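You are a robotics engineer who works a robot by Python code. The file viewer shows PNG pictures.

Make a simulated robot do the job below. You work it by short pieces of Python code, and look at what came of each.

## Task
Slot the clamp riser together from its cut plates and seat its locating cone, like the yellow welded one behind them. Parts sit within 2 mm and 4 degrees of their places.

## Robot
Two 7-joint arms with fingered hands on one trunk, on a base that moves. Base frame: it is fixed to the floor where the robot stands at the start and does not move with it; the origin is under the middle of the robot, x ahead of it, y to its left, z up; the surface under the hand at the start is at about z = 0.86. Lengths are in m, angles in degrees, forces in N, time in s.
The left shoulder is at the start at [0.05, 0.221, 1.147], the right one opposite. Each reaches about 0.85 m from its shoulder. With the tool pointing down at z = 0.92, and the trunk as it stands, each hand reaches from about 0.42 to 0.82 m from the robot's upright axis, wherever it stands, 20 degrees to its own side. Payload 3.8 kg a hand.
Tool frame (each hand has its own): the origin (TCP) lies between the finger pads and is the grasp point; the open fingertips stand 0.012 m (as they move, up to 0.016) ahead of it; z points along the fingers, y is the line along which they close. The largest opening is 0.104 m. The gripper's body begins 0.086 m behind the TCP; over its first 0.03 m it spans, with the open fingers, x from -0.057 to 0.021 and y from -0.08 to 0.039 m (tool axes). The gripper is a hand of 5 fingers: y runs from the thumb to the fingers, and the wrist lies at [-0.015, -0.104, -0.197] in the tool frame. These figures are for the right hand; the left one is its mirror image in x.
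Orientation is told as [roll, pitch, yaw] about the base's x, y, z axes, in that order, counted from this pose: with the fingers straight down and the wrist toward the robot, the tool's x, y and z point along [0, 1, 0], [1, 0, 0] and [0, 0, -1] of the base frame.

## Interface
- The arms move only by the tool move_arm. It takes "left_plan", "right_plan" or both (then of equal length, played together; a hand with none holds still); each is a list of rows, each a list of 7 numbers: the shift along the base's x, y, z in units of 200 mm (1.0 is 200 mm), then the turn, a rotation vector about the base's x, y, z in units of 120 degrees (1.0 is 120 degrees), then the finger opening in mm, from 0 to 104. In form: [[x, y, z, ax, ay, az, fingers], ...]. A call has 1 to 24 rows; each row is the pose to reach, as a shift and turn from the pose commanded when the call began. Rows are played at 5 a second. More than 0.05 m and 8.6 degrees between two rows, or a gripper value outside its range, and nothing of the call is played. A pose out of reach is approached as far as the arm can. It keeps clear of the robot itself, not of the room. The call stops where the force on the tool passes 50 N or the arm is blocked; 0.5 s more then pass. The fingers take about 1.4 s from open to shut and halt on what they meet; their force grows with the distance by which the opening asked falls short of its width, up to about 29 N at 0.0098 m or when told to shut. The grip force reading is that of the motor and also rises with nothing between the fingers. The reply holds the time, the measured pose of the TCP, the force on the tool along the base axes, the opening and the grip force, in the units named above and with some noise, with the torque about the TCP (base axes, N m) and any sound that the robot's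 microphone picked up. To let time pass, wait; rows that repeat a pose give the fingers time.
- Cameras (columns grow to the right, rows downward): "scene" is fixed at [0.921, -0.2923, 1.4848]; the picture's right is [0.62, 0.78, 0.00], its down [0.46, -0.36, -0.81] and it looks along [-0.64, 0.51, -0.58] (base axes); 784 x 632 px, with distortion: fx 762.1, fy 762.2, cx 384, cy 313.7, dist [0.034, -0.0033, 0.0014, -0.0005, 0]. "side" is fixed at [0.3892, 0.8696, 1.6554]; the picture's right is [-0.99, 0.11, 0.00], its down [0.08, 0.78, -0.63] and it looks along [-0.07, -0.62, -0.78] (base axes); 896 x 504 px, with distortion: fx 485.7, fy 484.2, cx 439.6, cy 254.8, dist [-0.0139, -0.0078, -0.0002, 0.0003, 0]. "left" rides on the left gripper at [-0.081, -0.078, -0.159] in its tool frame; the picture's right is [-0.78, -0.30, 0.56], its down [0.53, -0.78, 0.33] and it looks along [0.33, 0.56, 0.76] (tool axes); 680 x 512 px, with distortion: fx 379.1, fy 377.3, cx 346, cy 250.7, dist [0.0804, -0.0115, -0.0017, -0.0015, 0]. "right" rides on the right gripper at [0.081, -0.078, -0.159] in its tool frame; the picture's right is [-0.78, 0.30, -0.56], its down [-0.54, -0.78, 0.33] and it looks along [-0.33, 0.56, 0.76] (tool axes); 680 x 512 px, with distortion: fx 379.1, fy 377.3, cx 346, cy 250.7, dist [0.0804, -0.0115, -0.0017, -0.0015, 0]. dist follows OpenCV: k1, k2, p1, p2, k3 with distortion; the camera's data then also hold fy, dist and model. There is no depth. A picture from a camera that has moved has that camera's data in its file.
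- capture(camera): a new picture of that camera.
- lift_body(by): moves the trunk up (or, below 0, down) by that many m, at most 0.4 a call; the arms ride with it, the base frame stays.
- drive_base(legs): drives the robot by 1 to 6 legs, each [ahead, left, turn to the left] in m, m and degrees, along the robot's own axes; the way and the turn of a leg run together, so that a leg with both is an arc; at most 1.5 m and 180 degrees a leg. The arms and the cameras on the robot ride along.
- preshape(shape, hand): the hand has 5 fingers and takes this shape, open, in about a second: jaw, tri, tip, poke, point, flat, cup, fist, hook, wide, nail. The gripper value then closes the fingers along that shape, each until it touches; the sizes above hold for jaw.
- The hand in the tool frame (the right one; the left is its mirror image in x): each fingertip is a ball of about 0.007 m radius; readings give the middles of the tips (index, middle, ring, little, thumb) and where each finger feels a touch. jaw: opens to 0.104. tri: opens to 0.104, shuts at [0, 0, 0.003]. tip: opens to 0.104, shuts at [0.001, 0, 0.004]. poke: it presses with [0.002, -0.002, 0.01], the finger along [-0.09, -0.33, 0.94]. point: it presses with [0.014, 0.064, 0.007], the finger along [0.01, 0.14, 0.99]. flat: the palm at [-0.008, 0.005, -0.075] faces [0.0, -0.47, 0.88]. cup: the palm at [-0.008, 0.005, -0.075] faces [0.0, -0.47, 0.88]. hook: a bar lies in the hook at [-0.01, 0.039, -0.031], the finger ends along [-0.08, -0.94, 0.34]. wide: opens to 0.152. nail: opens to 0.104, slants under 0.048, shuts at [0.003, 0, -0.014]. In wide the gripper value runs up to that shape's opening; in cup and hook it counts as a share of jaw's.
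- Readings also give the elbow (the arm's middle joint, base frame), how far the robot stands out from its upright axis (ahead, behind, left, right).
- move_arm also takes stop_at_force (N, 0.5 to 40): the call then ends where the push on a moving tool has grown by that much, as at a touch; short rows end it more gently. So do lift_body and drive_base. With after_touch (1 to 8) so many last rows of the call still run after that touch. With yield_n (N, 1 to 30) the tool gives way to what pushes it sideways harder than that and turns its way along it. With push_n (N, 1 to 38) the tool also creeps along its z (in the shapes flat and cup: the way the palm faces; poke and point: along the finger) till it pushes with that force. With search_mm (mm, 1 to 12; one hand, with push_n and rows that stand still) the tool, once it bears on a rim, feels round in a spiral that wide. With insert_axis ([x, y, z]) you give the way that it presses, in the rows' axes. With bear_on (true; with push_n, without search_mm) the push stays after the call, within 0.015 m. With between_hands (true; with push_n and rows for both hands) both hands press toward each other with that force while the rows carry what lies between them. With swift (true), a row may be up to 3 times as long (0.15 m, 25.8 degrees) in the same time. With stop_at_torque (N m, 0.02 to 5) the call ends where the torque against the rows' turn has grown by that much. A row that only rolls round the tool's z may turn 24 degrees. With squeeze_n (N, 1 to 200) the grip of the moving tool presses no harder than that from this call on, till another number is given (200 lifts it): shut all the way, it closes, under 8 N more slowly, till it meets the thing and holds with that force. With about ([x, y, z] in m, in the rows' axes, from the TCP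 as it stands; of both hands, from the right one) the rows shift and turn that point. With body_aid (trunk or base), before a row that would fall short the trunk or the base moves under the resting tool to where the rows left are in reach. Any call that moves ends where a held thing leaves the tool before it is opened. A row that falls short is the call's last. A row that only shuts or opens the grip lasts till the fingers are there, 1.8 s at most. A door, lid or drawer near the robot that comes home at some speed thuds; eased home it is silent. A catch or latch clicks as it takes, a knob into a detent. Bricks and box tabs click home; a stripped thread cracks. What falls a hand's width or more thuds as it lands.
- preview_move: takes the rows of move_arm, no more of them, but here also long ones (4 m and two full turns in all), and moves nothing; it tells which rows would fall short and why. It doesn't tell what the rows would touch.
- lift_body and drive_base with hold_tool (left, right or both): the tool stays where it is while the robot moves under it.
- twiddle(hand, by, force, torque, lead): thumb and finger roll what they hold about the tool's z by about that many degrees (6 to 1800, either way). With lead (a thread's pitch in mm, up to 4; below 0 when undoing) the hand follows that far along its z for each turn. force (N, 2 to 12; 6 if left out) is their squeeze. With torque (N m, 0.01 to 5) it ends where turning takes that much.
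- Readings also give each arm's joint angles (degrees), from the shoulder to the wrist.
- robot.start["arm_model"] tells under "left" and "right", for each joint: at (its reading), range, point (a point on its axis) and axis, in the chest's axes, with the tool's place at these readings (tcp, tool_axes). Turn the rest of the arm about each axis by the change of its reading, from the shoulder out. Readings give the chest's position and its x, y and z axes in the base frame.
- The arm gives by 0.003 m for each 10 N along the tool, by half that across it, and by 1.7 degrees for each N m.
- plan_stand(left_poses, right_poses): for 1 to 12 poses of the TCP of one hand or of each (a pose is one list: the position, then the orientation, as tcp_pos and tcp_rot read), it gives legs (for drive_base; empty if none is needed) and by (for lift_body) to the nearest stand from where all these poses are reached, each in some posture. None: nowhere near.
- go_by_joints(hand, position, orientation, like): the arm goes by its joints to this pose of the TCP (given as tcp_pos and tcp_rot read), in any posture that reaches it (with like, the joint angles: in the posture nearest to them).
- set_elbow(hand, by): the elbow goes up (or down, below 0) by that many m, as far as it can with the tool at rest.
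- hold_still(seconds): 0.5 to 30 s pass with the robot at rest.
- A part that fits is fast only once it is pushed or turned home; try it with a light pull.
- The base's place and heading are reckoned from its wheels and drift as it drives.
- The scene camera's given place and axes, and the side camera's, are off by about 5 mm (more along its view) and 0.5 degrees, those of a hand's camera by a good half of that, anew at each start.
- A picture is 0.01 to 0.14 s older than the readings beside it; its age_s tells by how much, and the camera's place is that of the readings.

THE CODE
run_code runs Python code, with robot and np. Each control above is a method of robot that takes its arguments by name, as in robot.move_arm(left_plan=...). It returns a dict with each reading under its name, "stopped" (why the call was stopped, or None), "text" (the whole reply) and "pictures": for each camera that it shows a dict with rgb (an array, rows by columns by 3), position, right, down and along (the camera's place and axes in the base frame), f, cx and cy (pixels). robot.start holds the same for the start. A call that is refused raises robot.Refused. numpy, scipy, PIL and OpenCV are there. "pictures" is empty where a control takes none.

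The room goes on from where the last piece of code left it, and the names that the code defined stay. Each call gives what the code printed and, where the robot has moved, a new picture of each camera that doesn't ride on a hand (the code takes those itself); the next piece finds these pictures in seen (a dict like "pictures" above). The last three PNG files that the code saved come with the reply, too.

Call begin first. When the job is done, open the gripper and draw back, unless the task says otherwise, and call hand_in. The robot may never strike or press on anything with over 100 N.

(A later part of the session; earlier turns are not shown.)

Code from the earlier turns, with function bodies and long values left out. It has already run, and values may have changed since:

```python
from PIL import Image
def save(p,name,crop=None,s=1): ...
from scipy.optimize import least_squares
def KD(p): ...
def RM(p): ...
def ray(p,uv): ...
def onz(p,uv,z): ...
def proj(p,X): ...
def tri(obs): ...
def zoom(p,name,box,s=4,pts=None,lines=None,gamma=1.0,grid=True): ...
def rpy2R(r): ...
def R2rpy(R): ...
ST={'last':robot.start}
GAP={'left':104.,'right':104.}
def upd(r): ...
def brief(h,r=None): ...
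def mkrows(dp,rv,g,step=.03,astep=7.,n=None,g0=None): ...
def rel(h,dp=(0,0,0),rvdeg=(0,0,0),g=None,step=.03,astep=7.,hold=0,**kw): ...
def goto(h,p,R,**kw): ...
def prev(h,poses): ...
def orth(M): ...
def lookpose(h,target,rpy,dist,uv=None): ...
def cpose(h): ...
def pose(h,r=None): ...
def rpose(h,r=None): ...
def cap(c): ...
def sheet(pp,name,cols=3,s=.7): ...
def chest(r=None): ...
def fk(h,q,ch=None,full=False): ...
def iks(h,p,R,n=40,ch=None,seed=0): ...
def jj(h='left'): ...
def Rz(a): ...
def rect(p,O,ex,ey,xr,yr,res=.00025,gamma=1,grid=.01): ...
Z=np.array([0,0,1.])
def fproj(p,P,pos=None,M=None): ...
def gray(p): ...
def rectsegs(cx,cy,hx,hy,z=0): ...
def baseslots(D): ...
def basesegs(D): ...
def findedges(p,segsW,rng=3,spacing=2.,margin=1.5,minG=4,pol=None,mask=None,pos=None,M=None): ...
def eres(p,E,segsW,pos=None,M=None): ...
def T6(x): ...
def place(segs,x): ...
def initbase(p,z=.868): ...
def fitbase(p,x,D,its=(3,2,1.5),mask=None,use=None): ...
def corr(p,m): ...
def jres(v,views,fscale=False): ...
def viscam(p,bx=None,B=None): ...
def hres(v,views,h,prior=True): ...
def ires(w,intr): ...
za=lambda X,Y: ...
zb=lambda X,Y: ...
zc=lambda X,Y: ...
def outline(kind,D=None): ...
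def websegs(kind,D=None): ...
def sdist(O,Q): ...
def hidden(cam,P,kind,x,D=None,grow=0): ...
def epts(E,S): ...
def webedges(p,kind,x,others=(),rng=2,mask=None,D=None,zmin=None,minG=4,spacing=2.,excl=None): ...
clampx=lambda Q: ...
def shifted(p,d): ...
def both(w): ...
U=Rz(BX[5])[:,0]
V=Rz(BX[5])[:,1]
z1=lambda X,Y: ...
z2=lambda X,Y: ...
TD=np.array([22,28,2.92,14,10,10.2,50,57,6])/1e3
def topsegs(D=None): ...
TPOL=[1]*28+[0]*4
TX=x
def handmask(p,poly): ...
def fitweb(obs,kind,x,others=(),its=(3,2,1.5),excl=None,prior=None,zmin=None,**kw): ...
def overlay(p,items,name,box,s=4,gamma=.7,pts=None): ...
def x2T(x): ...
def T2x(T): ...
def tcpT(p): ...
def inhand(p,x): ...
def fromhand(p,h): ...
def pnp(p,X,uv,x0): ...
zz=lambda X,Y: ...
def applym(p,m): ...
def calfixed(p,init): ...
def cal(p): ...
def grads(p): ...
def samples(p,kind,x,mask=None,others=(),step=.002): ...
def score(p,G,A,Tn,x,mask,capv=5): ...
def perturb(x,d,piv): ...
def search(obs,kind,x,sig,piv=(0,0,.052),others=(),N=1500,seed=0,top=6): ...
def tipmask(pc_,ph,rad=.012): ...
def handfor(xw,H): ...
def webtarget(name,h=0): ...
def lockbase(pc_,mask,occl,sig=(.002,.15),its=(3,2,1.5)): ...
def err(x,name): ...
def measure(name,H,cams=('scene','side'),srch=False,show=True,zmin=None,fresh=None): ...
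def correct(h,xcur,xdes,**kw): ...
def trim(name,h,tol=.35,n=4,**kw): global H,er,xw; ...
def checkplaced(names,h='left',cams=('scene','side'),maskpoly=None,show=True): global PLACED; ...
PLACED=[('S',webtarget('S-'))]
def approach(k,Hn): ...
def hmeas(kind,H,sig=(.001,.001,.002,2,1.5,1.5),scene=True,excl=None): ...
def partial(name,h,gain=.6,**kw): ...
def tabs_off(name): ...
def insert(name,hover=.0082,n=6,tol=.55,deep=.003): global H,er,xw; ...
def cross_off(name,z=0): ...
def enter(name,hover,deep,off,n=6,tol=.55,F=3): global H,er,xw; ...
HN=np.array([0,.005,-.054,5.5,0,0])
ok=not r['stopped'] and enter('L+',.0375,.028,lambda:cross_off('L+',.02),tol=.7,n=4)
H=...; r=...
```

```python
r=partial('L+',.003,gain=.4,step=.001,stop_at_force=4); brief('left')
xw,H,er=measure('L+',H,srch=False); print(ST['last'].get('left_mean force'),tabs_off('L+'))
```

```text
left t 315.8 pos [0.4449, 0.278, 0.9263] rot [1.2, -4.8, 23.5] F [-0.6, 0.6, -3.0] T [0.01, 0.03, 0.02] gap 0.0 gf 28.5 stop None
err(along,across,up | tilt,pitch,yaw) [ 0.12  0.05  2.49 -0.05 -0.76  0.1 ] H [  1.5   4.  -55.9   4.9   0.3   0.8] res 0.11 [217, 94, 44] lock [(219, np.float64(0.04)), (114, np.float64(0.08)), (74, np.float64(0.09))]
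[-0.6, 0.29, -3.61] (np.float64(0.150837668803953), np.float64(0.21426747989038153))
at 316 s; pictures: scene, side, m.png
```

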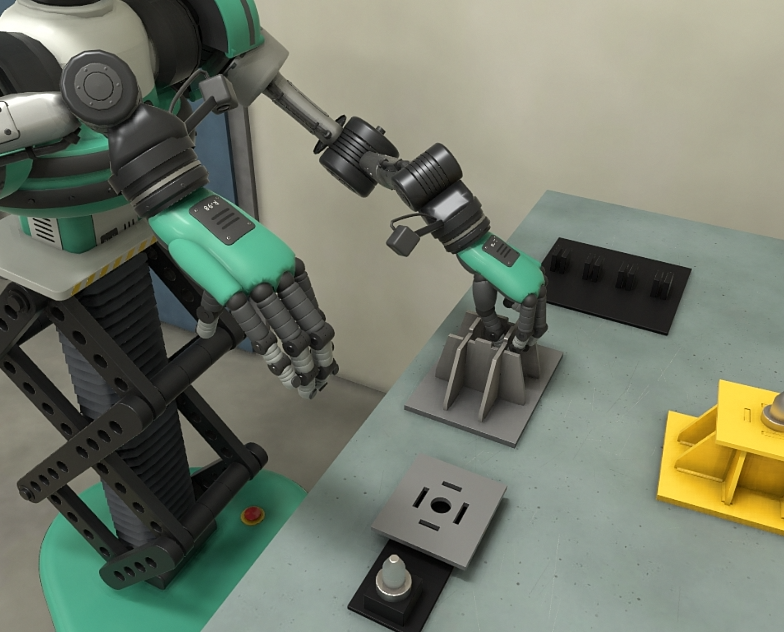

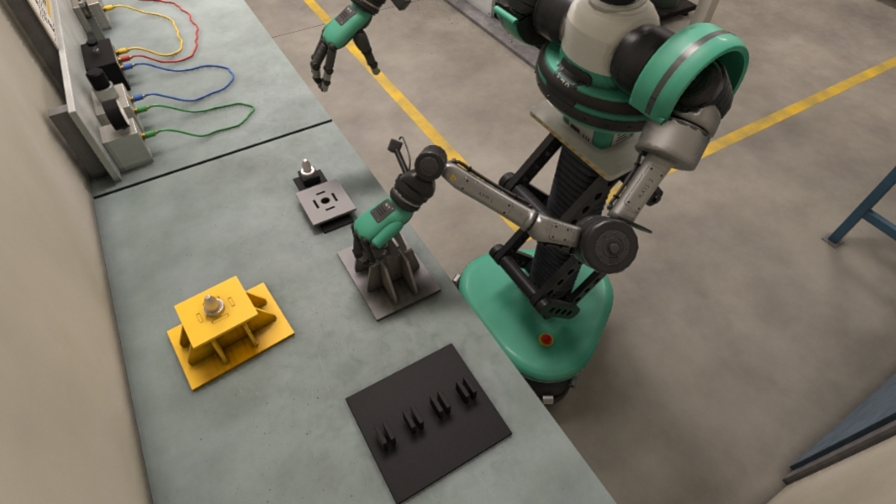

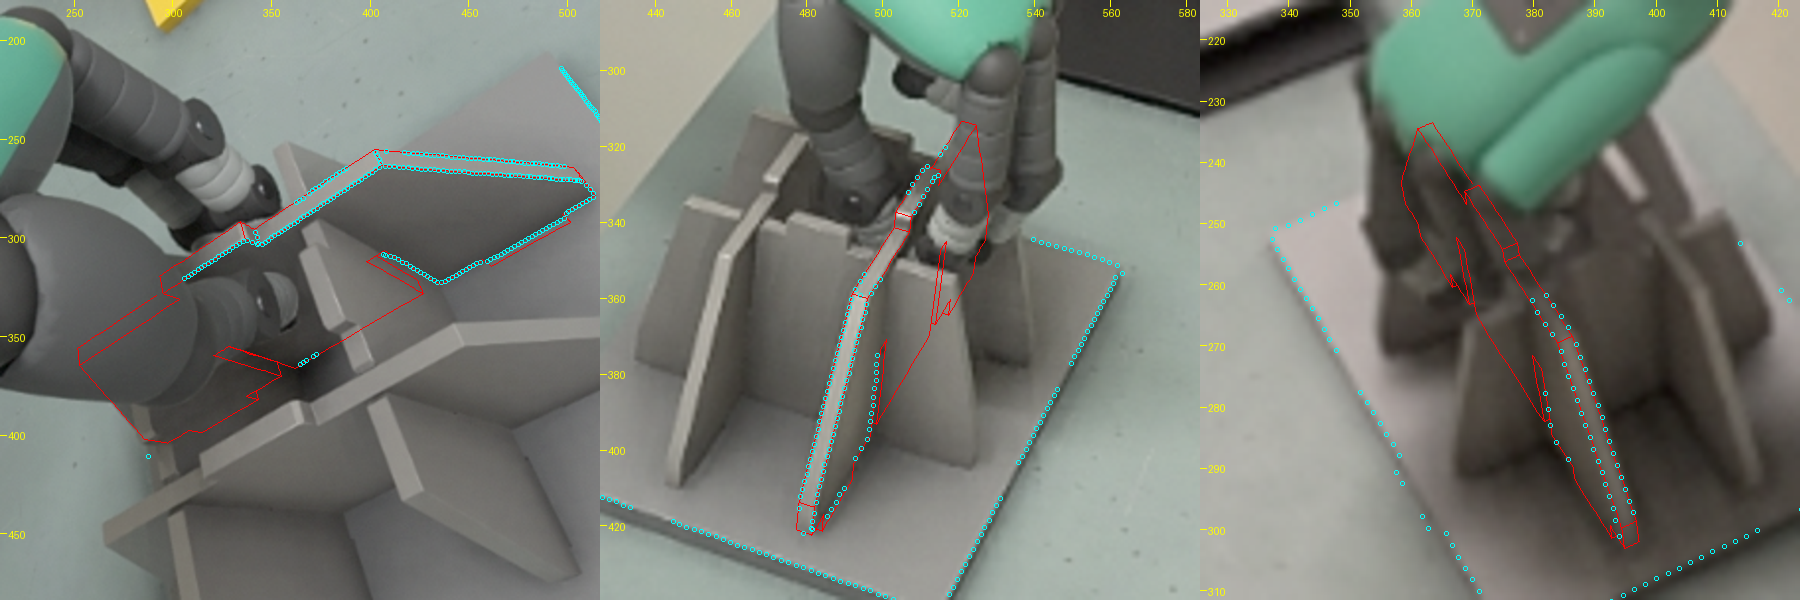

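```python
r=rel('left',[0,0,-.0055],step=.001,stop_at_force=7); brief('left')
xw,H,er=measure('L+',H,show=False); print(ST['last'].get('left_mean force'))
if er[2]<.001:
    r=rel('left',[0,0,.0005],step=.001)
    r=rel('left',g=16,hold=2); brief('left')
    r=rel('left',[0,0,.06],step=.01,stop_at_force=4); brief('left')
    r=rel('left',-U*.03+V*.04+Z*.02)
    PLACED.append(('L',webtarget('L+')))
    checkplaced(['S-','S+','L-','L+'])
```

```text
left t 317.8 pos [0.4446, 0.2777, 0.9238] rot [1.1, -4.8, 23.5] F [-0.6, 2.2, -1.5] T [0.0, 0.0, 0.01] gap 0.0 gf 29.0 stop None
err(along,across,up | tilt,pitch,yaw) [-0.41 -0.18 -0.05 -0.62  0.17  0.14] H [  0.8   3.5 -55.8   4.4   1.2   0.9] res 0.12 [182, 89, 38] lock [(221, np.float64(0.05)), (114, np.float64(0.08)), (75, np.float64(0.08))]
[-0.23, 1.94, 0.54]
left t 321.6 pos [0.4454, 0.2791, 0.9241] rot [1.1, -4.9, 23.5] F [-0.4, 0.1, 0.0] T [-0.04, -0.01, 0.01] gap 0.019 gf 0.2 stop None
left t 325.1 pos [0.4457, 0.2772, 0.9807] rot [1.2, -4.9, 23.5] F [-0.6, 0.0, 0.4] T [0.02, -0.01, 0.01] gap 0.019 gf 0.0 stop None
S- [ 0.02  0.06 -0.02 -0.02 -0.07 -0.02] 0.15 [214, 94, 8]
S+ [-0.25  0.06 -0.14 -0.11  0.04 -0.03] 0.12 [190, 80, 12]
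L- [ 0.32  0.2   0.22  0.06 -0.17  0.07] 0.11 [266, 107, 45]
L+ [-0.36 -0.13  0.24  0.03 -0.16  0.16] 0.11 [234, 118, 66]
lock [(array([ 0.89,  0.43,  0.13, -0.14,  0.15,  0.02]), 243), (array([-0.02, -0.19,  0.12,  0.  ,  0.01,  0.16]), 103), (array([-0.09, -0.16, -0.5 ,  0.01, -0.  , -0.  ]), 91)]
at 326 s; pictures: scene, side, m.png
```

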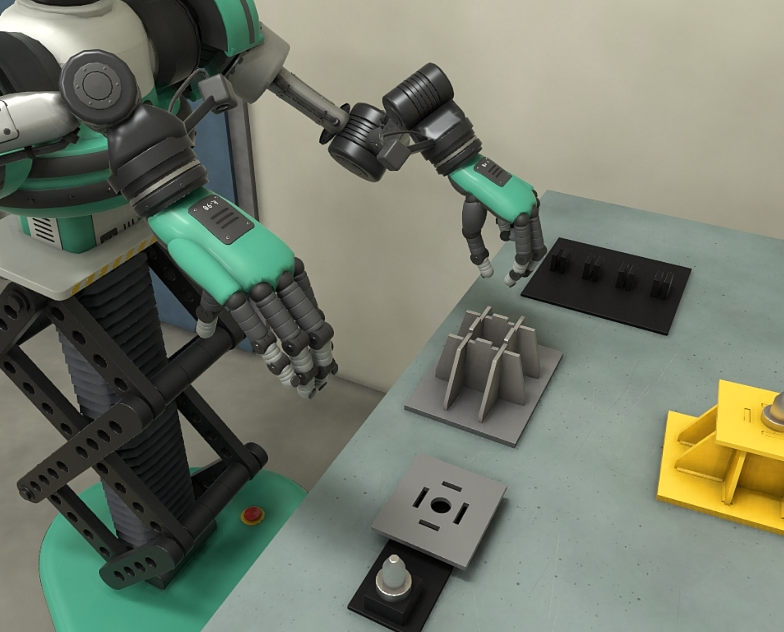

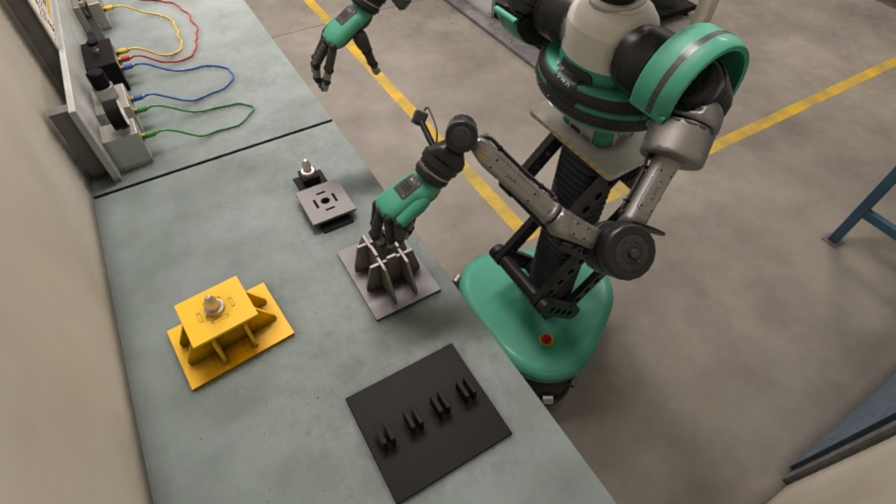

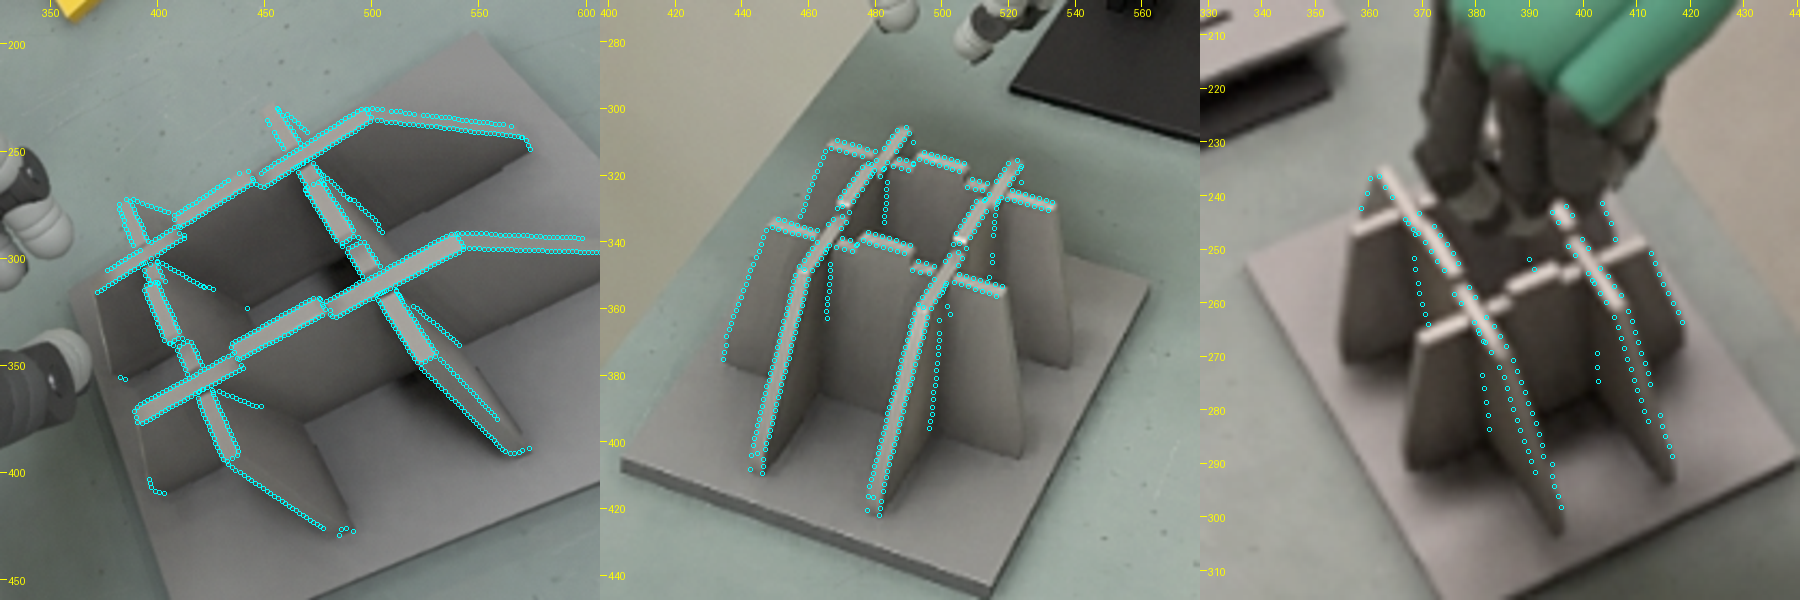

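```python
r=goto('left',[.30,.46,1.06],[0,0,24]); jj()
r=goto('right',[TX[0],TX[1],1.0],[0,0,24.1]); jj('right')
ims=[]
for sh,gs in(('wide',(120,100,90)),('tri',(104,96)),('jaw',(104,96))):
    r=upd(robot.preshape(shape=sh,hand='right'))
    for g in gs:
        r=rel('right',g=g,hold=2); print(sh,g,r['right_finger_gap'],np.round(np.array(r['right_fingertips'])*1e3,1).tolist())
        if g in(100,104):
            ims.append(Image.fromarray(cap('scene')['rgb']).crop((320,240,540,460)).resize((500,500),Image.BICUBIC))
            ims.append(Image.fromarray(cap('side')['rgb']).crop((240,60,400,220)).resize((500,500),Image.BICUBIC))
sheet(ims[0::2]+ims[1::2],'a.png',cols=3,s=1)
```

```text
[45.2, 45.2, -15.3, 111.5, 45.2, -97.3, 25.6] [-0.0609, 0.4516, 1.0563] [-0.0635, -0.0169, 1.2007] None
[101.9, 46.1, -99.1, 96.2, -116.8, 63.3, -121.3] [0.3438, -0.2834, 1.2195] [-0.0669, -0.0148, 1.2036] None
wide 120 0.12 [[6.0, 65.7, -2.5], [-10.9, 67.4, -0.1], [-26.9, 68.1, -3.6], [-43.0, 65.7, -24.5], [-0.4, -68.7, -2.5]]
wide 100 0.0977 [[6.1, 55.2, 4.5], [-10.7, 57.0, 4.2], [-27.6, 57.2, 0.1], [-43.0, 56.6, -19.0], [0.1, -58.3, 2.4]]
wide 90 0.0885 [[6.2, 46.3, 6.1], [-10.9, 50.0, 4.1], [-26.9, 52.3, -0.4], [-43.3, 50.8, -16.3], [-0.2, -39.2, 4.7]]
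tri 104 0.1039 [[7.7, 59.7, 2.6], [-7.8, 58.9, 3.9], [-25.3, -7.1, -55.8], [-36.2, -8.7, -60.7], [-0.3, -60.6, 2.2]]
tri 96 0.0974 [[8.1, 53.6, 4.5], [-7.8, 54.8, 4.1], [-25.3, -7.1, -55.8], [-36.8, -7.4, -61.0], [-0.5, -56.0, 4.0]]
jaw 104 0.0962 [[5.6, 58.8, 3.0], [-11.4, 59.0, 3.7], [-27.3, 58.4, 0.6], [-42.3, 54.0, -17.5], [0.5, -58.6, 1.1]]
jaw 96 0.0953 [[6.2, 54.9, 4.4], [-11.1, 55.2, 3.8], [-26.7, 54.7, 0.0], [-42.4, 53.4, -17.2], [-0.5, -55.8, 3.2]]
at 342 s; pictures: scene, side, a.png
```

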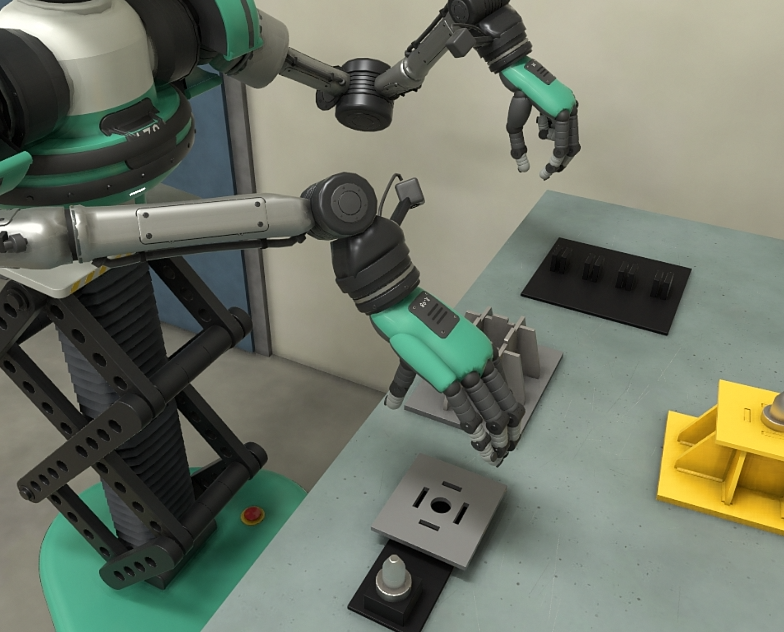

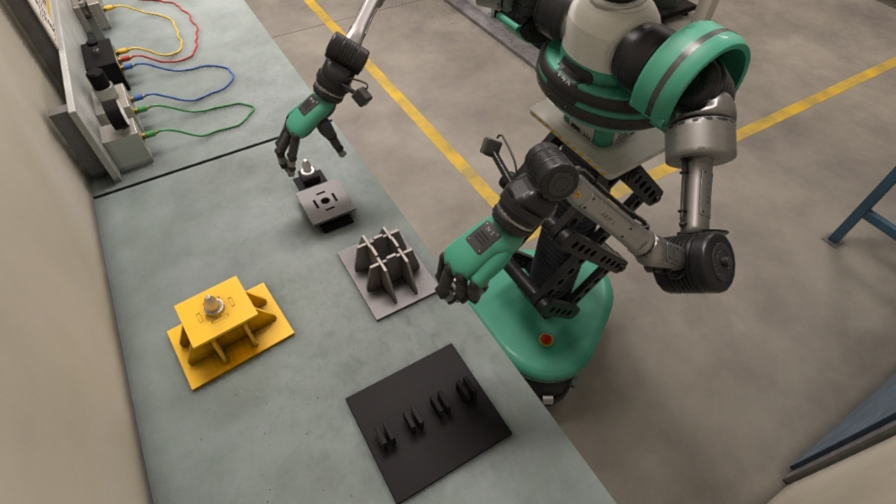

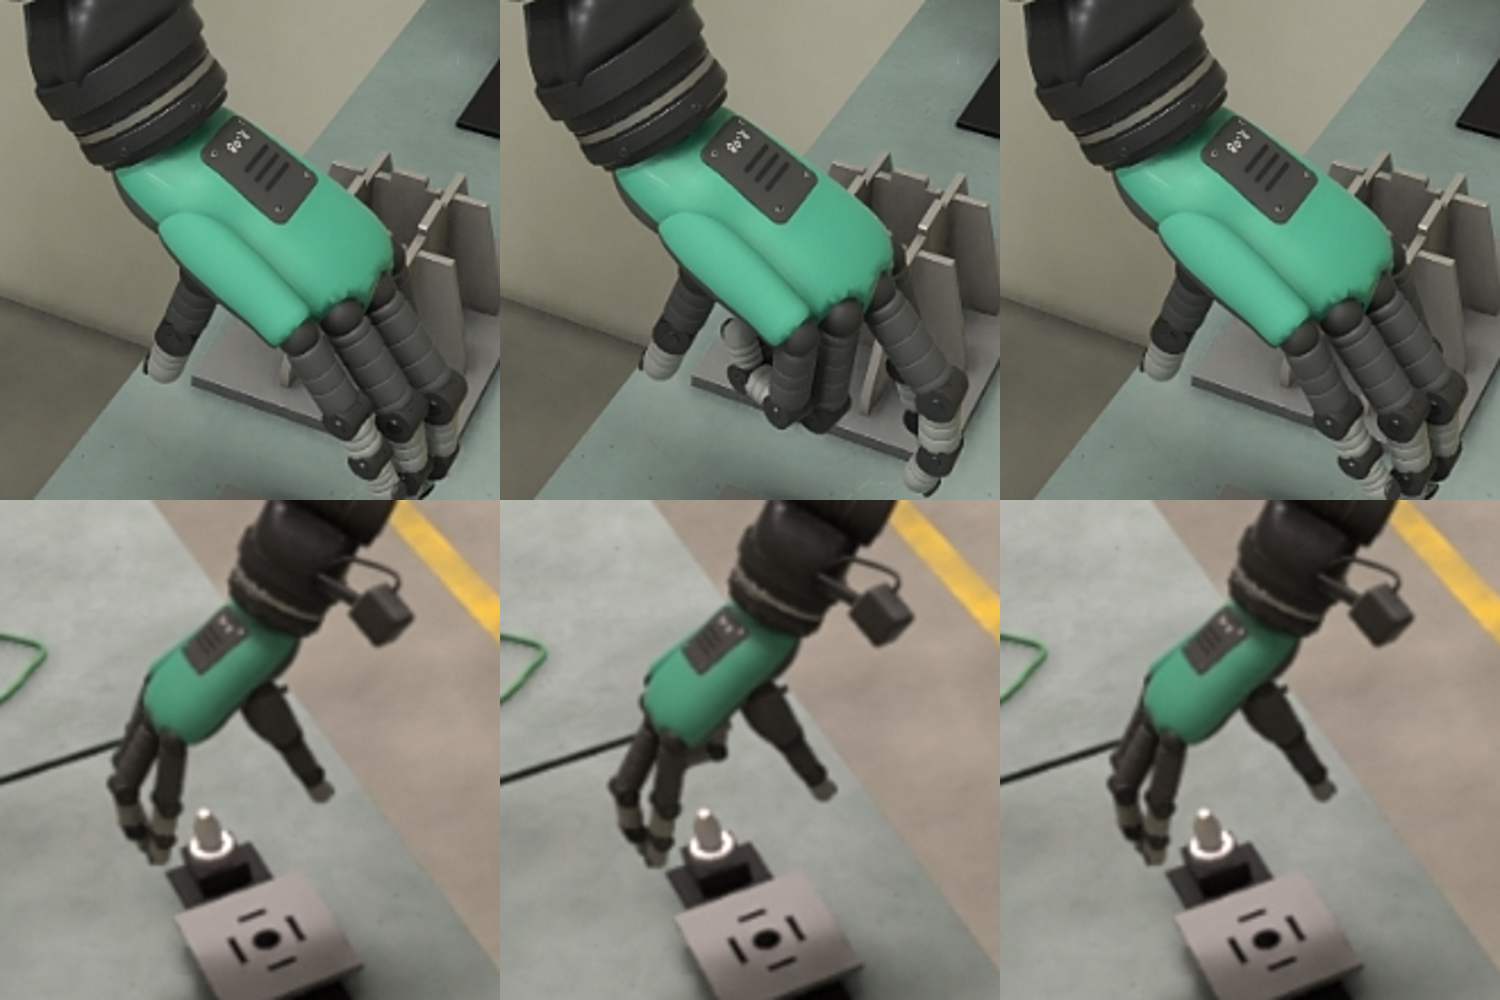

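```python
r=upd(robot.preshape(shape='wide',hand='right')); GAP['right']=122
r=rel('right',g=122,hold=2)
def topsegs3():
    S=list(topsegs()); hx,hy,T=TD[6],TD[7],TD[8]
    return np.array(S+rectsegs(0,0,hx,hy,-T))
def topedges(p,x,rng,mask):
    S=place(topsegs3(),x); E=findedges(p,S,rng=rng,pol=TPOL+[0]*4,mask=mask,margin=1.2,minG=4)
    t,R=T6(x); c=(p['position']-t)@R; facing=[c[1]<-TD[7],c[0]>TD[6],c[1]>TD[7],c[0]<-TD[6]]
    ok=np.array([i<32 or (facing[i-32] and abs((fproj(p,S[i].mean(0))-fproj(p,S[i-4].mean(0)))@e[4:6])[0]>2.5) for i,e in zip(E[:,0].astype(int),E)],bool)
    return E[ok]
def fittop(obs,x,its=(3,2,1.5),prior=None):
    S=topsegs3(); x0=np.array(x)
    for rng in its:
        EE=[topedges(p,x,rng,m) for p,m in obs]
        def f(x):
            o=[eres(p,E,place(S,x)) for (p,m),E in zip(obs,EE) if len(E)]
            if prior is not None: o.append((x-x0)/np.array(prior)*.3)
            return np.concatenate(o)
        s=least_squares(f,x,loss='soft_l1',f_scale=.25,x_scale=[.001]*3+[.5]*3); x=s.x
    return x,EE,np.median(np.abs(s.fun))
GT=TX[:3]-V*0.0+Z*(-.003-.004+.003)
r=goto('right',GT+Z*.035,[0,0,TX[5]]); brief('right'); jj('right')
p=cap('right'); pc=cal(p); t,R=p['tcp']; print(p['tips'])
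overlay(pc,[('T',TX)],'a.png',(120,130,480,500),3,pts=fproj(pc,t+p['tips']@R.T))
```

```text
right t 345.7 pos [0.5532, 0.0775, 0.9196] rot [0.3, 0.4, 24.2] F [0.0, -0.2, -0.5] T [0.0, 0.0, 0.0] gap 0.1235 gf 0.1 stop None
[94.2, 45.4, -102.1, 94.0, -124.4, 56.0, -117.0] [0.3462, -0.275, 1.1903] [-0.0669, -0.0147, 1.2036] None
[[ 0.0058  0.068  -0.0027]
 [-0.0112  0.0684 -0.0013]
 [-0.0268  0.0686 -0.0048]
 [-0.043   0.0664 -0.0245]
 [ 0.0007 -0.0692 -0.0039]]
at 346 s; pictures: scene, side, a.png
```

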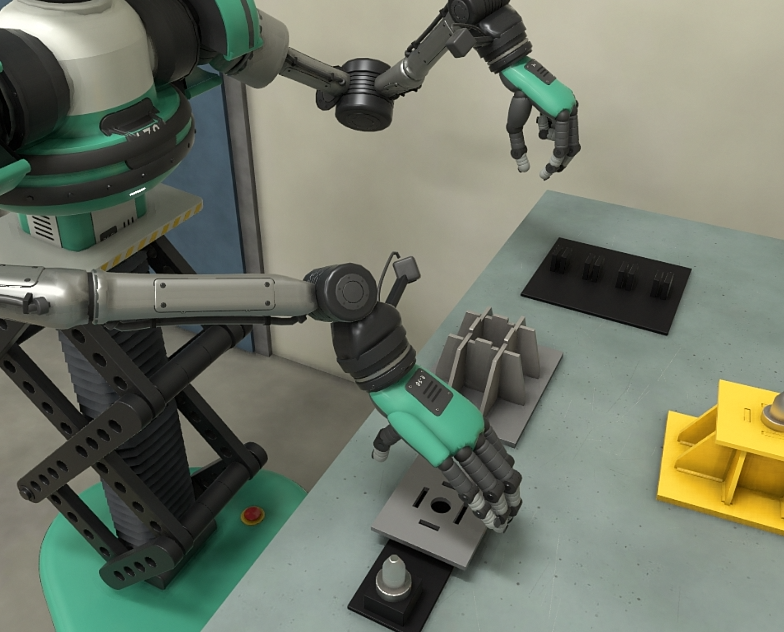

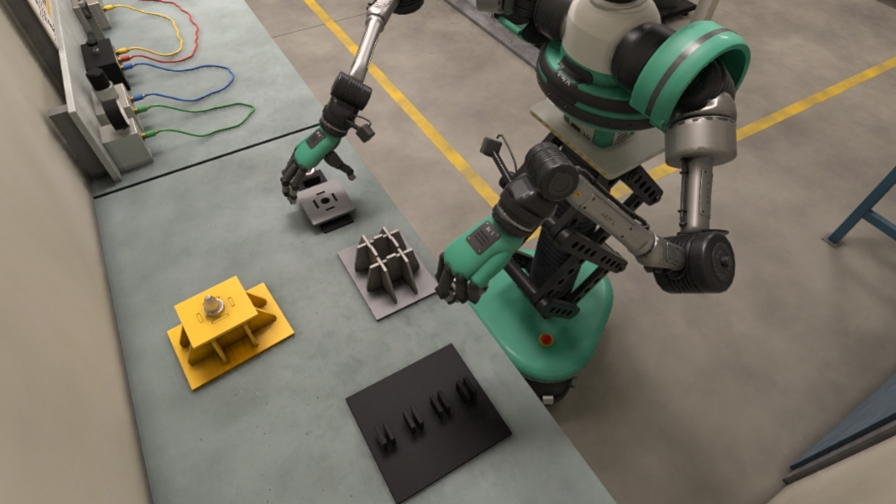

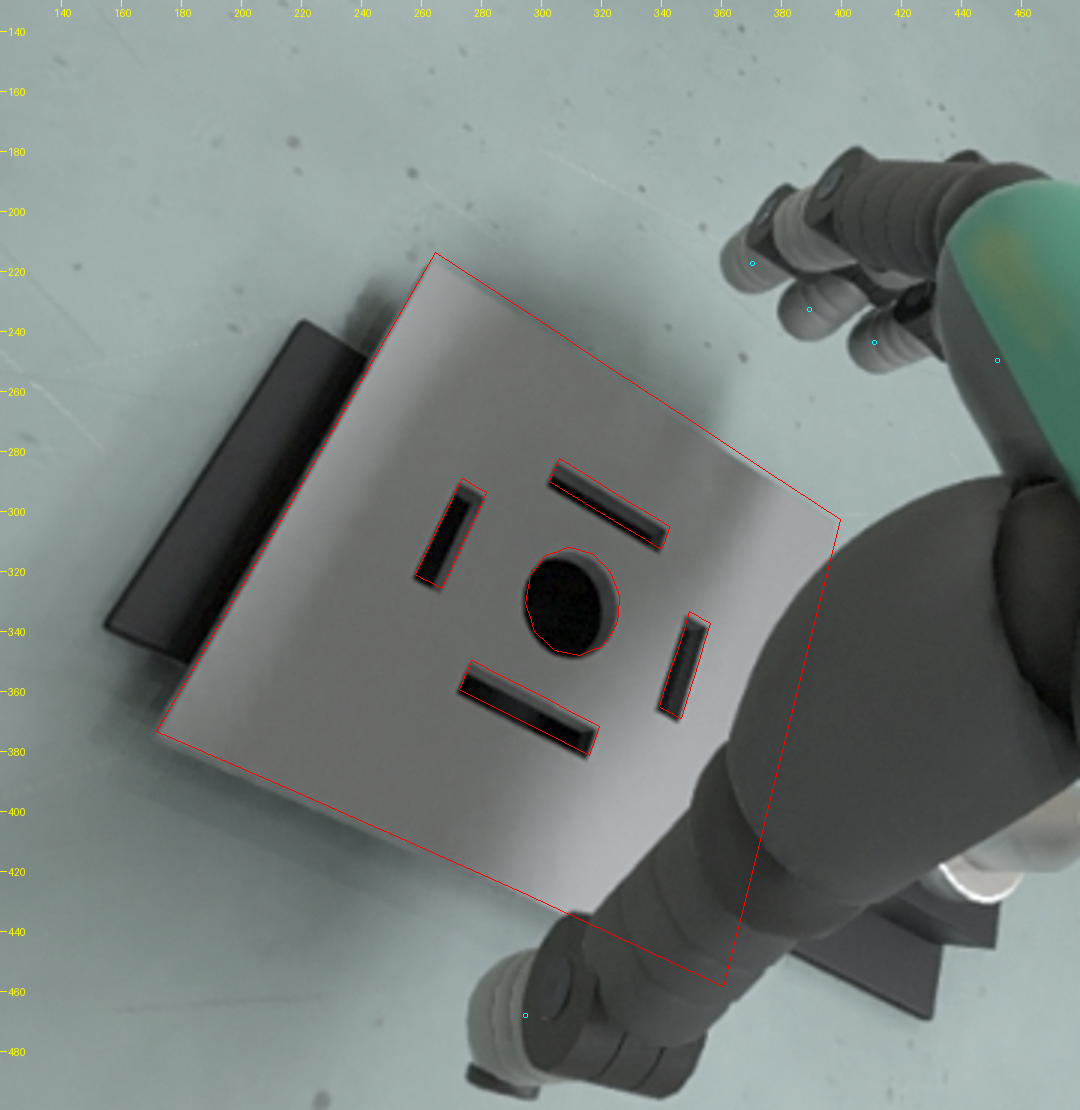

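```python
r=goto('right',GT,[0,0,TX[5]],step=.008,stop_at_force=5); brief('right')
p=cap('right'); print((p['tcp'][0]-GT)@np.c_[U,V,Z]*1e3)
r=rel('right',g=108,hold=2); brief('right'); print(np.round(np.array(r['right_fingertips'])*1e3,1).tolist(),r.get('right_touch'))
r=rel('right',g=70,hold=3); brief('right'); print(np.round(np.array(r['right_fingertips'])*1e3,1).tolist(),r.get('right_touch'),r.get('right_mean force'))
p=cap('right'); pc=cal(p); t,R=p['tcp']
TMASK=[(679,170),(430,170),(375,185),(340,215),(340,250),(375,270),(430,285),(385,315),(355,365),(335,395),(305,410),(275,415),(265,450),(280,500),(679,511)]
x,EE,e=fittop([(pc,handmask(p,TMASK))],TX); HT=inhand(p,x); print((x-TX)*[1e3,1e3,1e3,1,1,1],HT*[1e3,1e3,1e3,1,1,1],e)
overlay(pc,[('T',x)],'a.png',(150,150,490,490),3,pts=EE[0][:,2:4])
zoom(cap('scene'),'b.png',(340,400,560,600),4); zoom(cap('side'),'c.png',(260,130,400,250),6)
```

```text
right t 348.0 pos [0.5516, 0.0773, 0.8841] rot [0.1, -0.2, 24.1] F [0.3, -0.3, 0.4] T [0.01, -0.02, 0.02] gap 0.1235 gf 0.2 stop None
[-0.3845  0.1698 -0.347 ]
right t 350.3 pos [0.5518, 0.0792, 0.8846] rot [0.1, -0.4, 24.2] F [2.1, 1.3, 1.4] T [-0.02, 0.11, 0.02] gap 0.0946 gf 2.2 stop None
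[[6.0, 56.6, 2.8], [-11.1, 56.6, 3.1], [-26.7, 55.6, 0.9], [-41.4, 49.4, -15.3], [-0.4, -56.0, 1.8]] [[0.006, 0.0506, -0.0008], [-0.0104, 0.0514, 0.0037], [-0.0268, 0.0513, 0.0005], None, [0.0001, -0.0486, -0.0027]]
right t 351.4 pos [0.5503, 0.0778, 0.8862] rot [0.4, -0.3, 24.2] F [-0.6, -0.4, 6.1] T [0.07, 0.05, 0.04] gap 0.0983 gf 29.2 stop None
[[6.0, 56.6, 2.8], [-11.1, 56.0, 4.5], [-28.4, 56.0, -0.7], [-42.7, 49.9, -14.6], [0.2, -54.5, 2.6]] [[0.0062, 0.0503, 0.0011], [-0.0102, 0.051, 0.0041], [-0.0273, 0.0522, 0.0012], None, [-0.0004, -0.0493, -0.0001]] [0.32, -0.61, 3.98]
[ 0.5393 -0.1637 -0.5179 -0.1465  0.0645 -0.0882] [ -0.709   -0.925    0.6355  -0.2964   0.4925 -90.1997] 0.1831523852053243
at 352 s; pictures: scene, side, a.png, b.png, c.png
```

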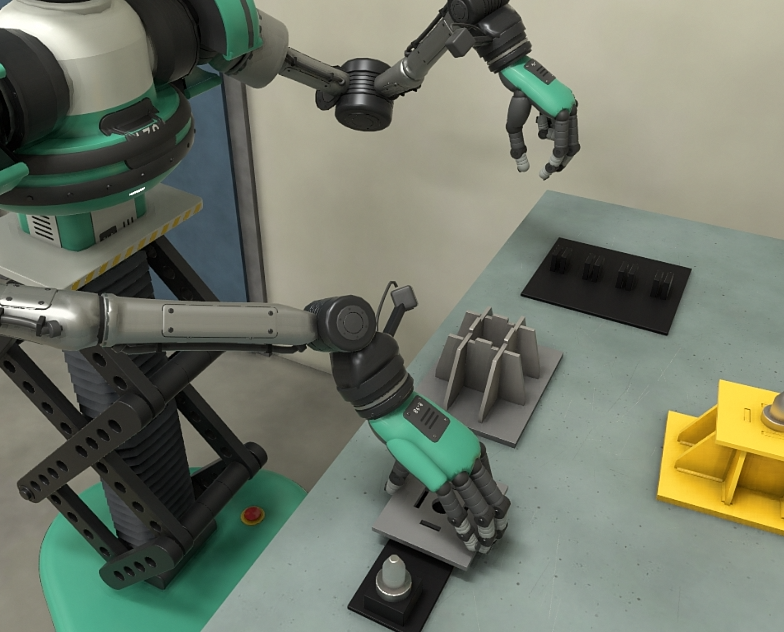

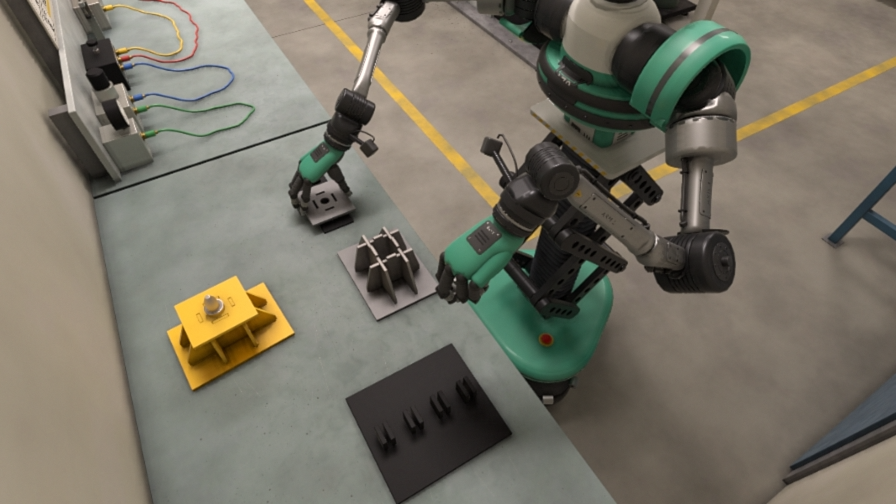

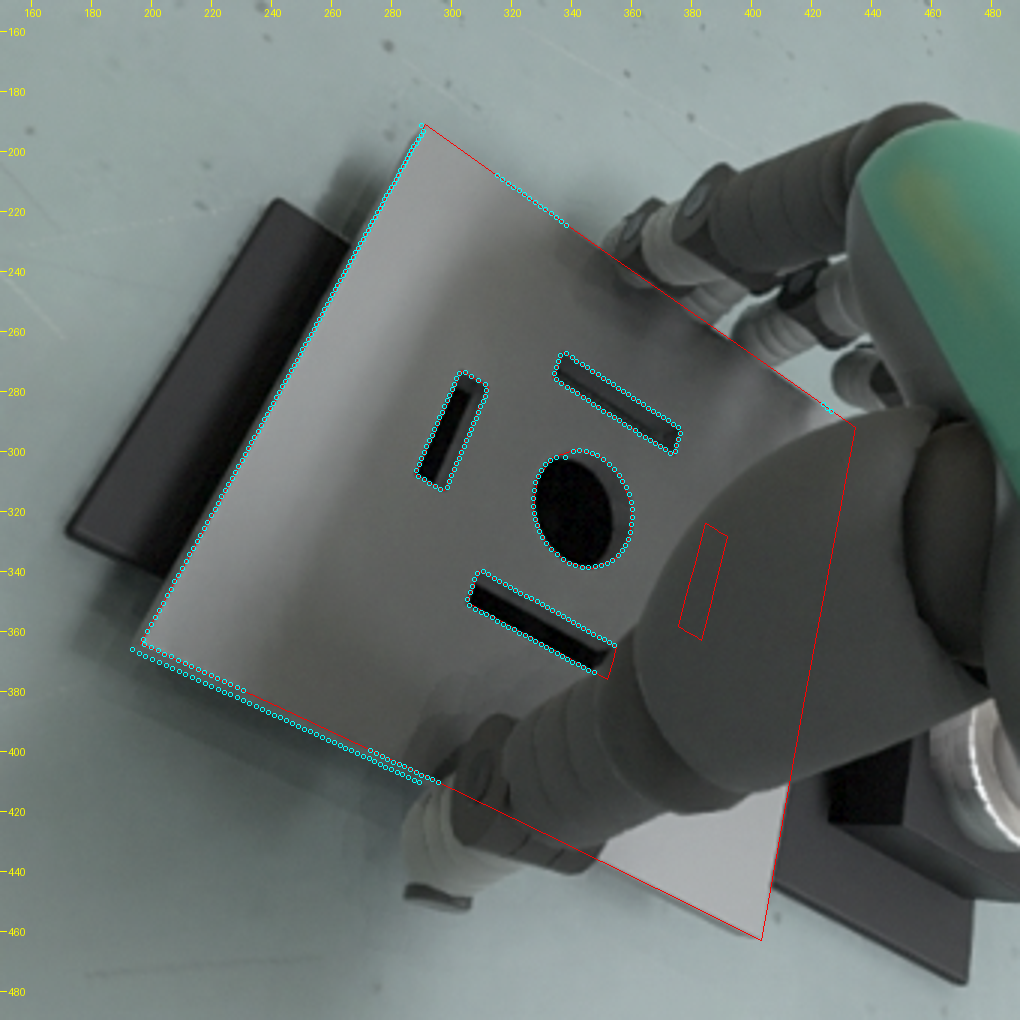

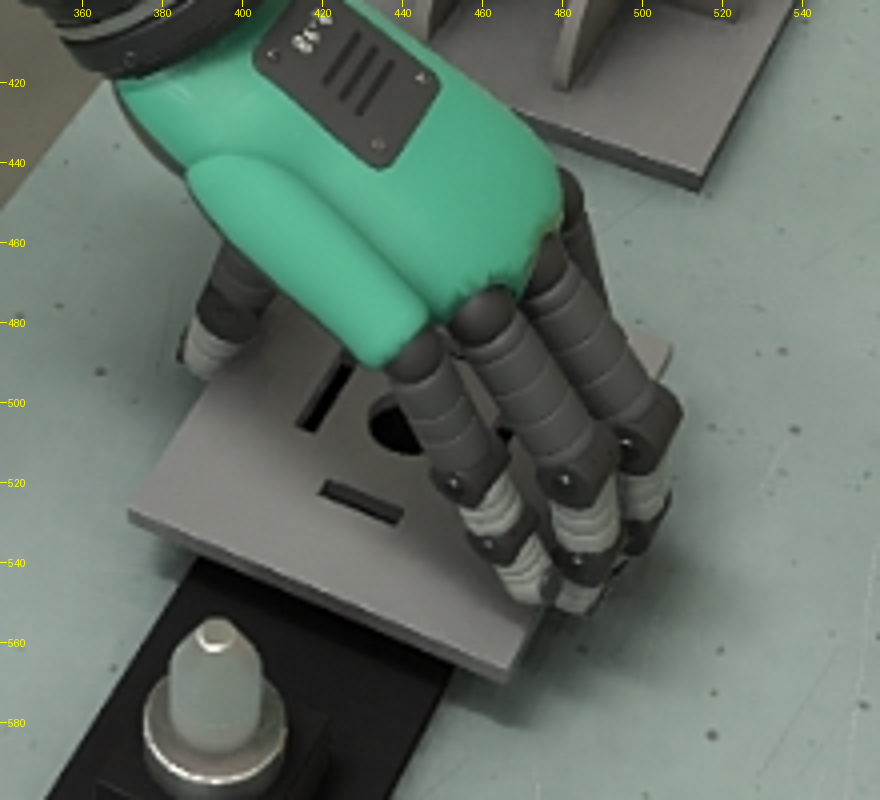

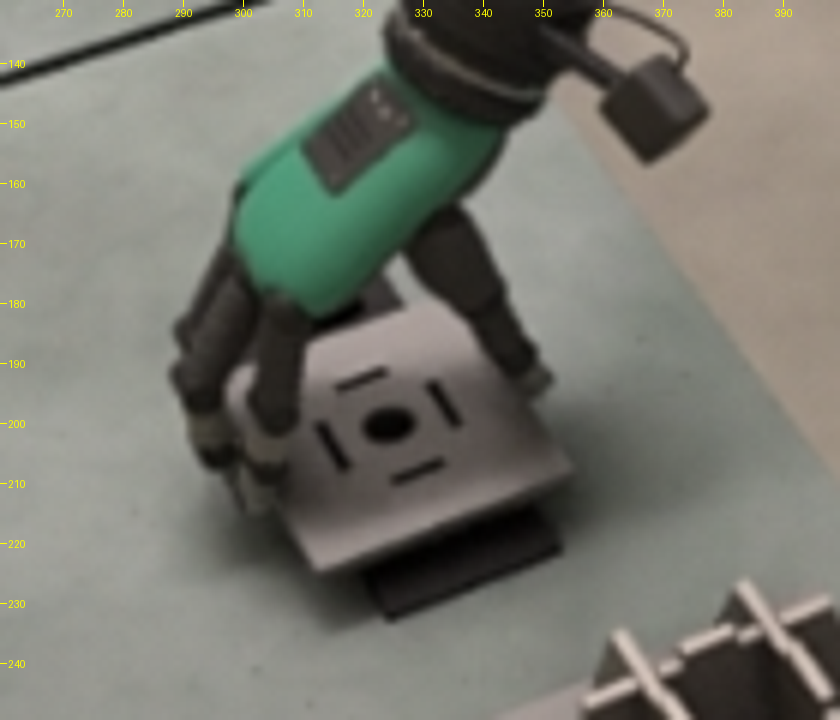

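```python
def tmeas(HT,show=True):
    p=cap('right'); pc=cal(p); x,EE,e=fittop([(pc,handmask(p,TMASK))],fromhand(p,HT),its=(4,3,2,1.5)); Hn=inhand(p,x)
    print('t',p['rd']['t'],np.round(Hn*[1e3,1e3,1e3,1,1,1],2),round(e,2),len(EE[0]),'F',p['rd'].get('right_mean force'),'gf',p['rd']['right_gripper_force'],np.round(p['tips'][[0,1,2,4]]*1e3,1).tolist())
    if show: overlay(pc,[('T',x)],'h.png',(150,150,490,490),2.5,pts=EE[0][:,2:4])
    return Hn
r=rel('right',[0,0,.009],step=.002); brief('right')
HT=tmeas(HT)
for i in range(3):
    robot.hold_still(seconds=2); HT=tmeas(HT)
print(ST['last'].get('right_touch'))
```

```text
right t 353.4 pos [0.5515, 0.0788, 0.8993] rot [0.3, -0.6, 24.2] F [2.3, 1.1, 8.1] T [0.21, -0.21, 0.02] gap 0.0311 gf 0.0 stop None
t 354.1 [ -0.47  -2.    -9.21   0.68  -3.99 -89.67] 0.2 357 F [1.04, 0.24, 6.49] gf 0.1 [[5.4, 43.4, 3.4], [-10.4, 41.2, 2.6], [-26.4, 42.3, -0.1], [-0.7, -47.3, 3.0]]
t 356.6 [ -0.74  -2.64 -10.87  -0.06   0.74 -90.49] 0.13 430 F [-0.76, -0.29, 7.36] gf 0.0 [[5.8, 41.3, 4.0], [-11.5, 41.2, 3.9], [-26.4, 42.3, -0.1], [-0.3, -42.3, 2.9]]
t 359.1 [ -0.63  -2.93 -10.25   0.09   1.02 -90.52] 0.15 424 F [-1.59, -0.91, 6.1] gf 0.0 [[5.8, 41.3, 4.0], [-11.5, 41.2, 3.9], [-26.4, 42.3, -0.1], [-0.7, -42.8, 1.2]]
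t 361.7 [ -0.7   -2.57 -10.63  -0.02   1.03 -90.53] 0.14 426 F [-0.96, -0.62, 6.62] gf 0.0 [[5.8, 41.3, 4.0], [-11.5, 41.2, 3.9], [-26.4, 42.3, -0.1], [0.1, -43.5, 2.9]]
[None, [-0.0107, 0.0429, 0.0113], None, None, [-0.0039, -0.0465, 0.0109]]
at 362 s; pictures: scene, side, h.png
```

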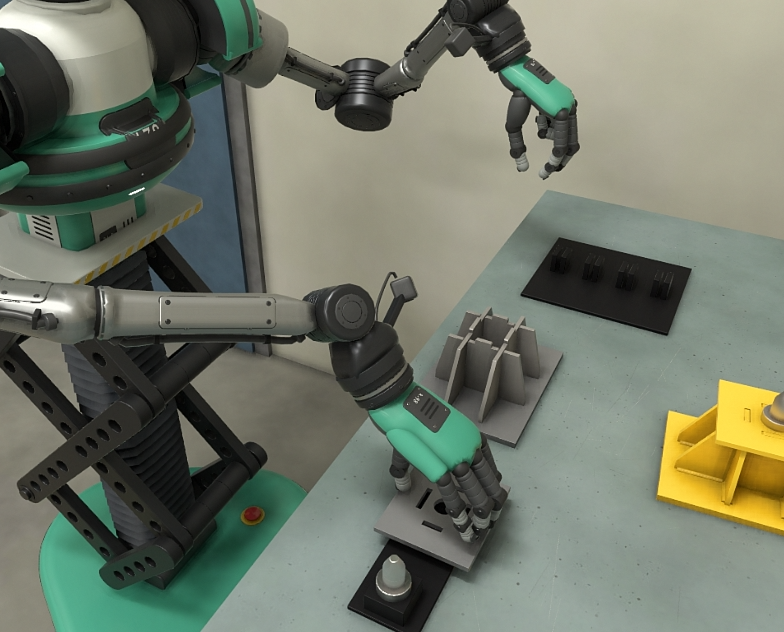

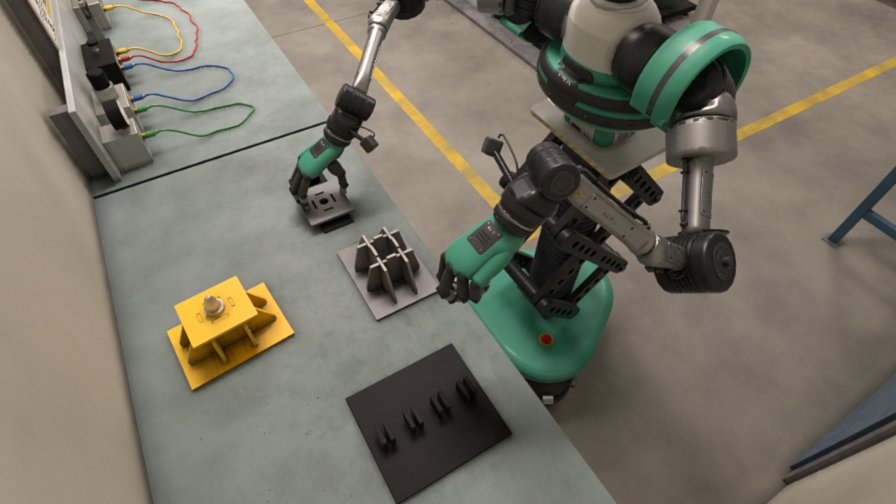

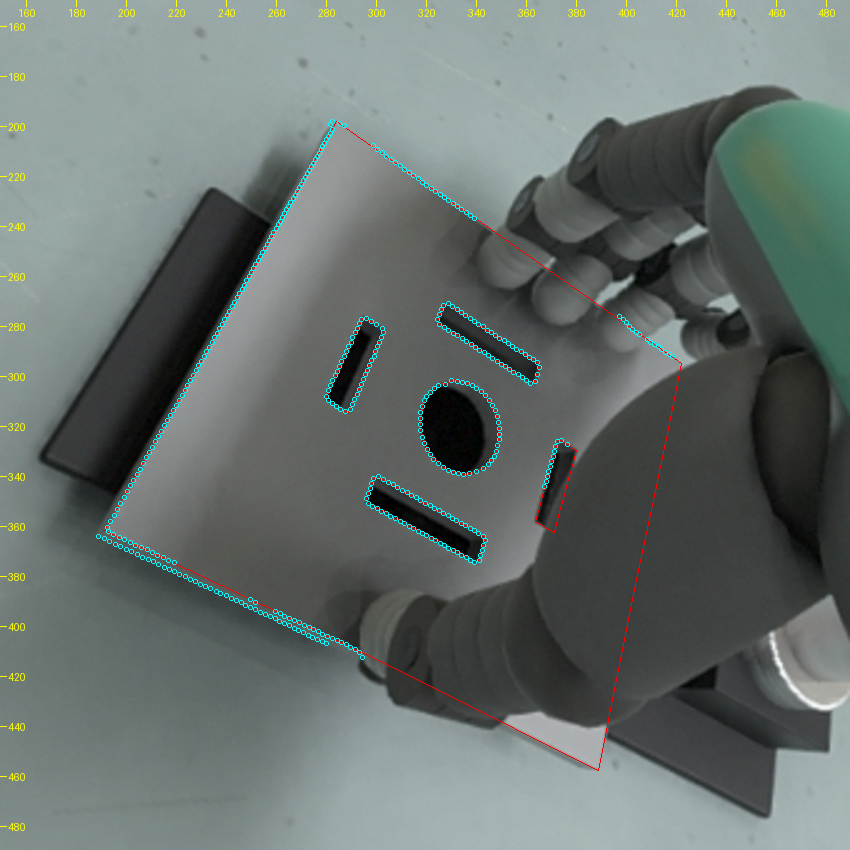

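```python
r=rel('right',[0,0,.025],step=.008); brief('right')
r=upd(robot.preshape(shape='tri',hand='right')); GAP['right']=104
r=rel('right',g=104,hold=3); brief('right')
p=cap('right'); pc=cal(p); ps_=cal(cap('scene')); pd_=cal(cap('side'))
x,EE,e=fittop([(pc,handmask(p,TMASK))],TX,its=(5,4,3,2,1.5),prior=[.01,.01,.001,.3,.3,3]); print((x[:3]-TX[:3])@np.c_[U,V,Z]*1e3,x[3:]-TX[3:],e); TX2=x
t,R=p['tcp']; print(p['tips'])
overlay(pc,[('T',x)],'a.png',(150,150,490,490),3,pts=fproj(pc,t+p['tips']@R.T))
zoom(ps_,'b.png',(340,380,560,600),4,pts=fproj(ps_,t+p['tips']@R.T)); zoom(pd_,'c.png',(260,120,400,250),6,pts=fproj(pd_,t+p['tips']@R.T))
```

```text
STOPPED stopped in row 1 (right hand): the held thing left the tool; the commanded pose is now the measured one
right t 362.3 pos [0.552, 0.0784, 0.8973] rot [0.1, -0.8, 24.1] F [1.0, -0.5, 0.4] T [0.0, -0.06, -0.01] gap 0.0695 gf 0.1 stop stopped in row 1 (right hand): the held thing left the tool; the commanded pose is now the measured one
right t 364.4 pos [0.5529, 0.0799, 0.8972] rot [0.1, -0.7, 24.2] F [0.1, 0.4, 0.0] T [-0.01, 0.0, 0.02] gap 0.0982 gf 0.1 stop None
[ 2.9952  0.1038 -1.7771] [-0.1651  0.0666 -0.4507] 0.14795399152556926
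[[ 0.0094  0.0581  0.0032]
 [-0.0089  0.0593  0.0046]
 [-0.0253 -0.0072 -0.0555]
 [-0.0366 -0.008  -0.0612]
 [-0.0002 -0.0583  0.0022]]
at 365 s; pictures: scene, side, a.png, b.png, c.png
```

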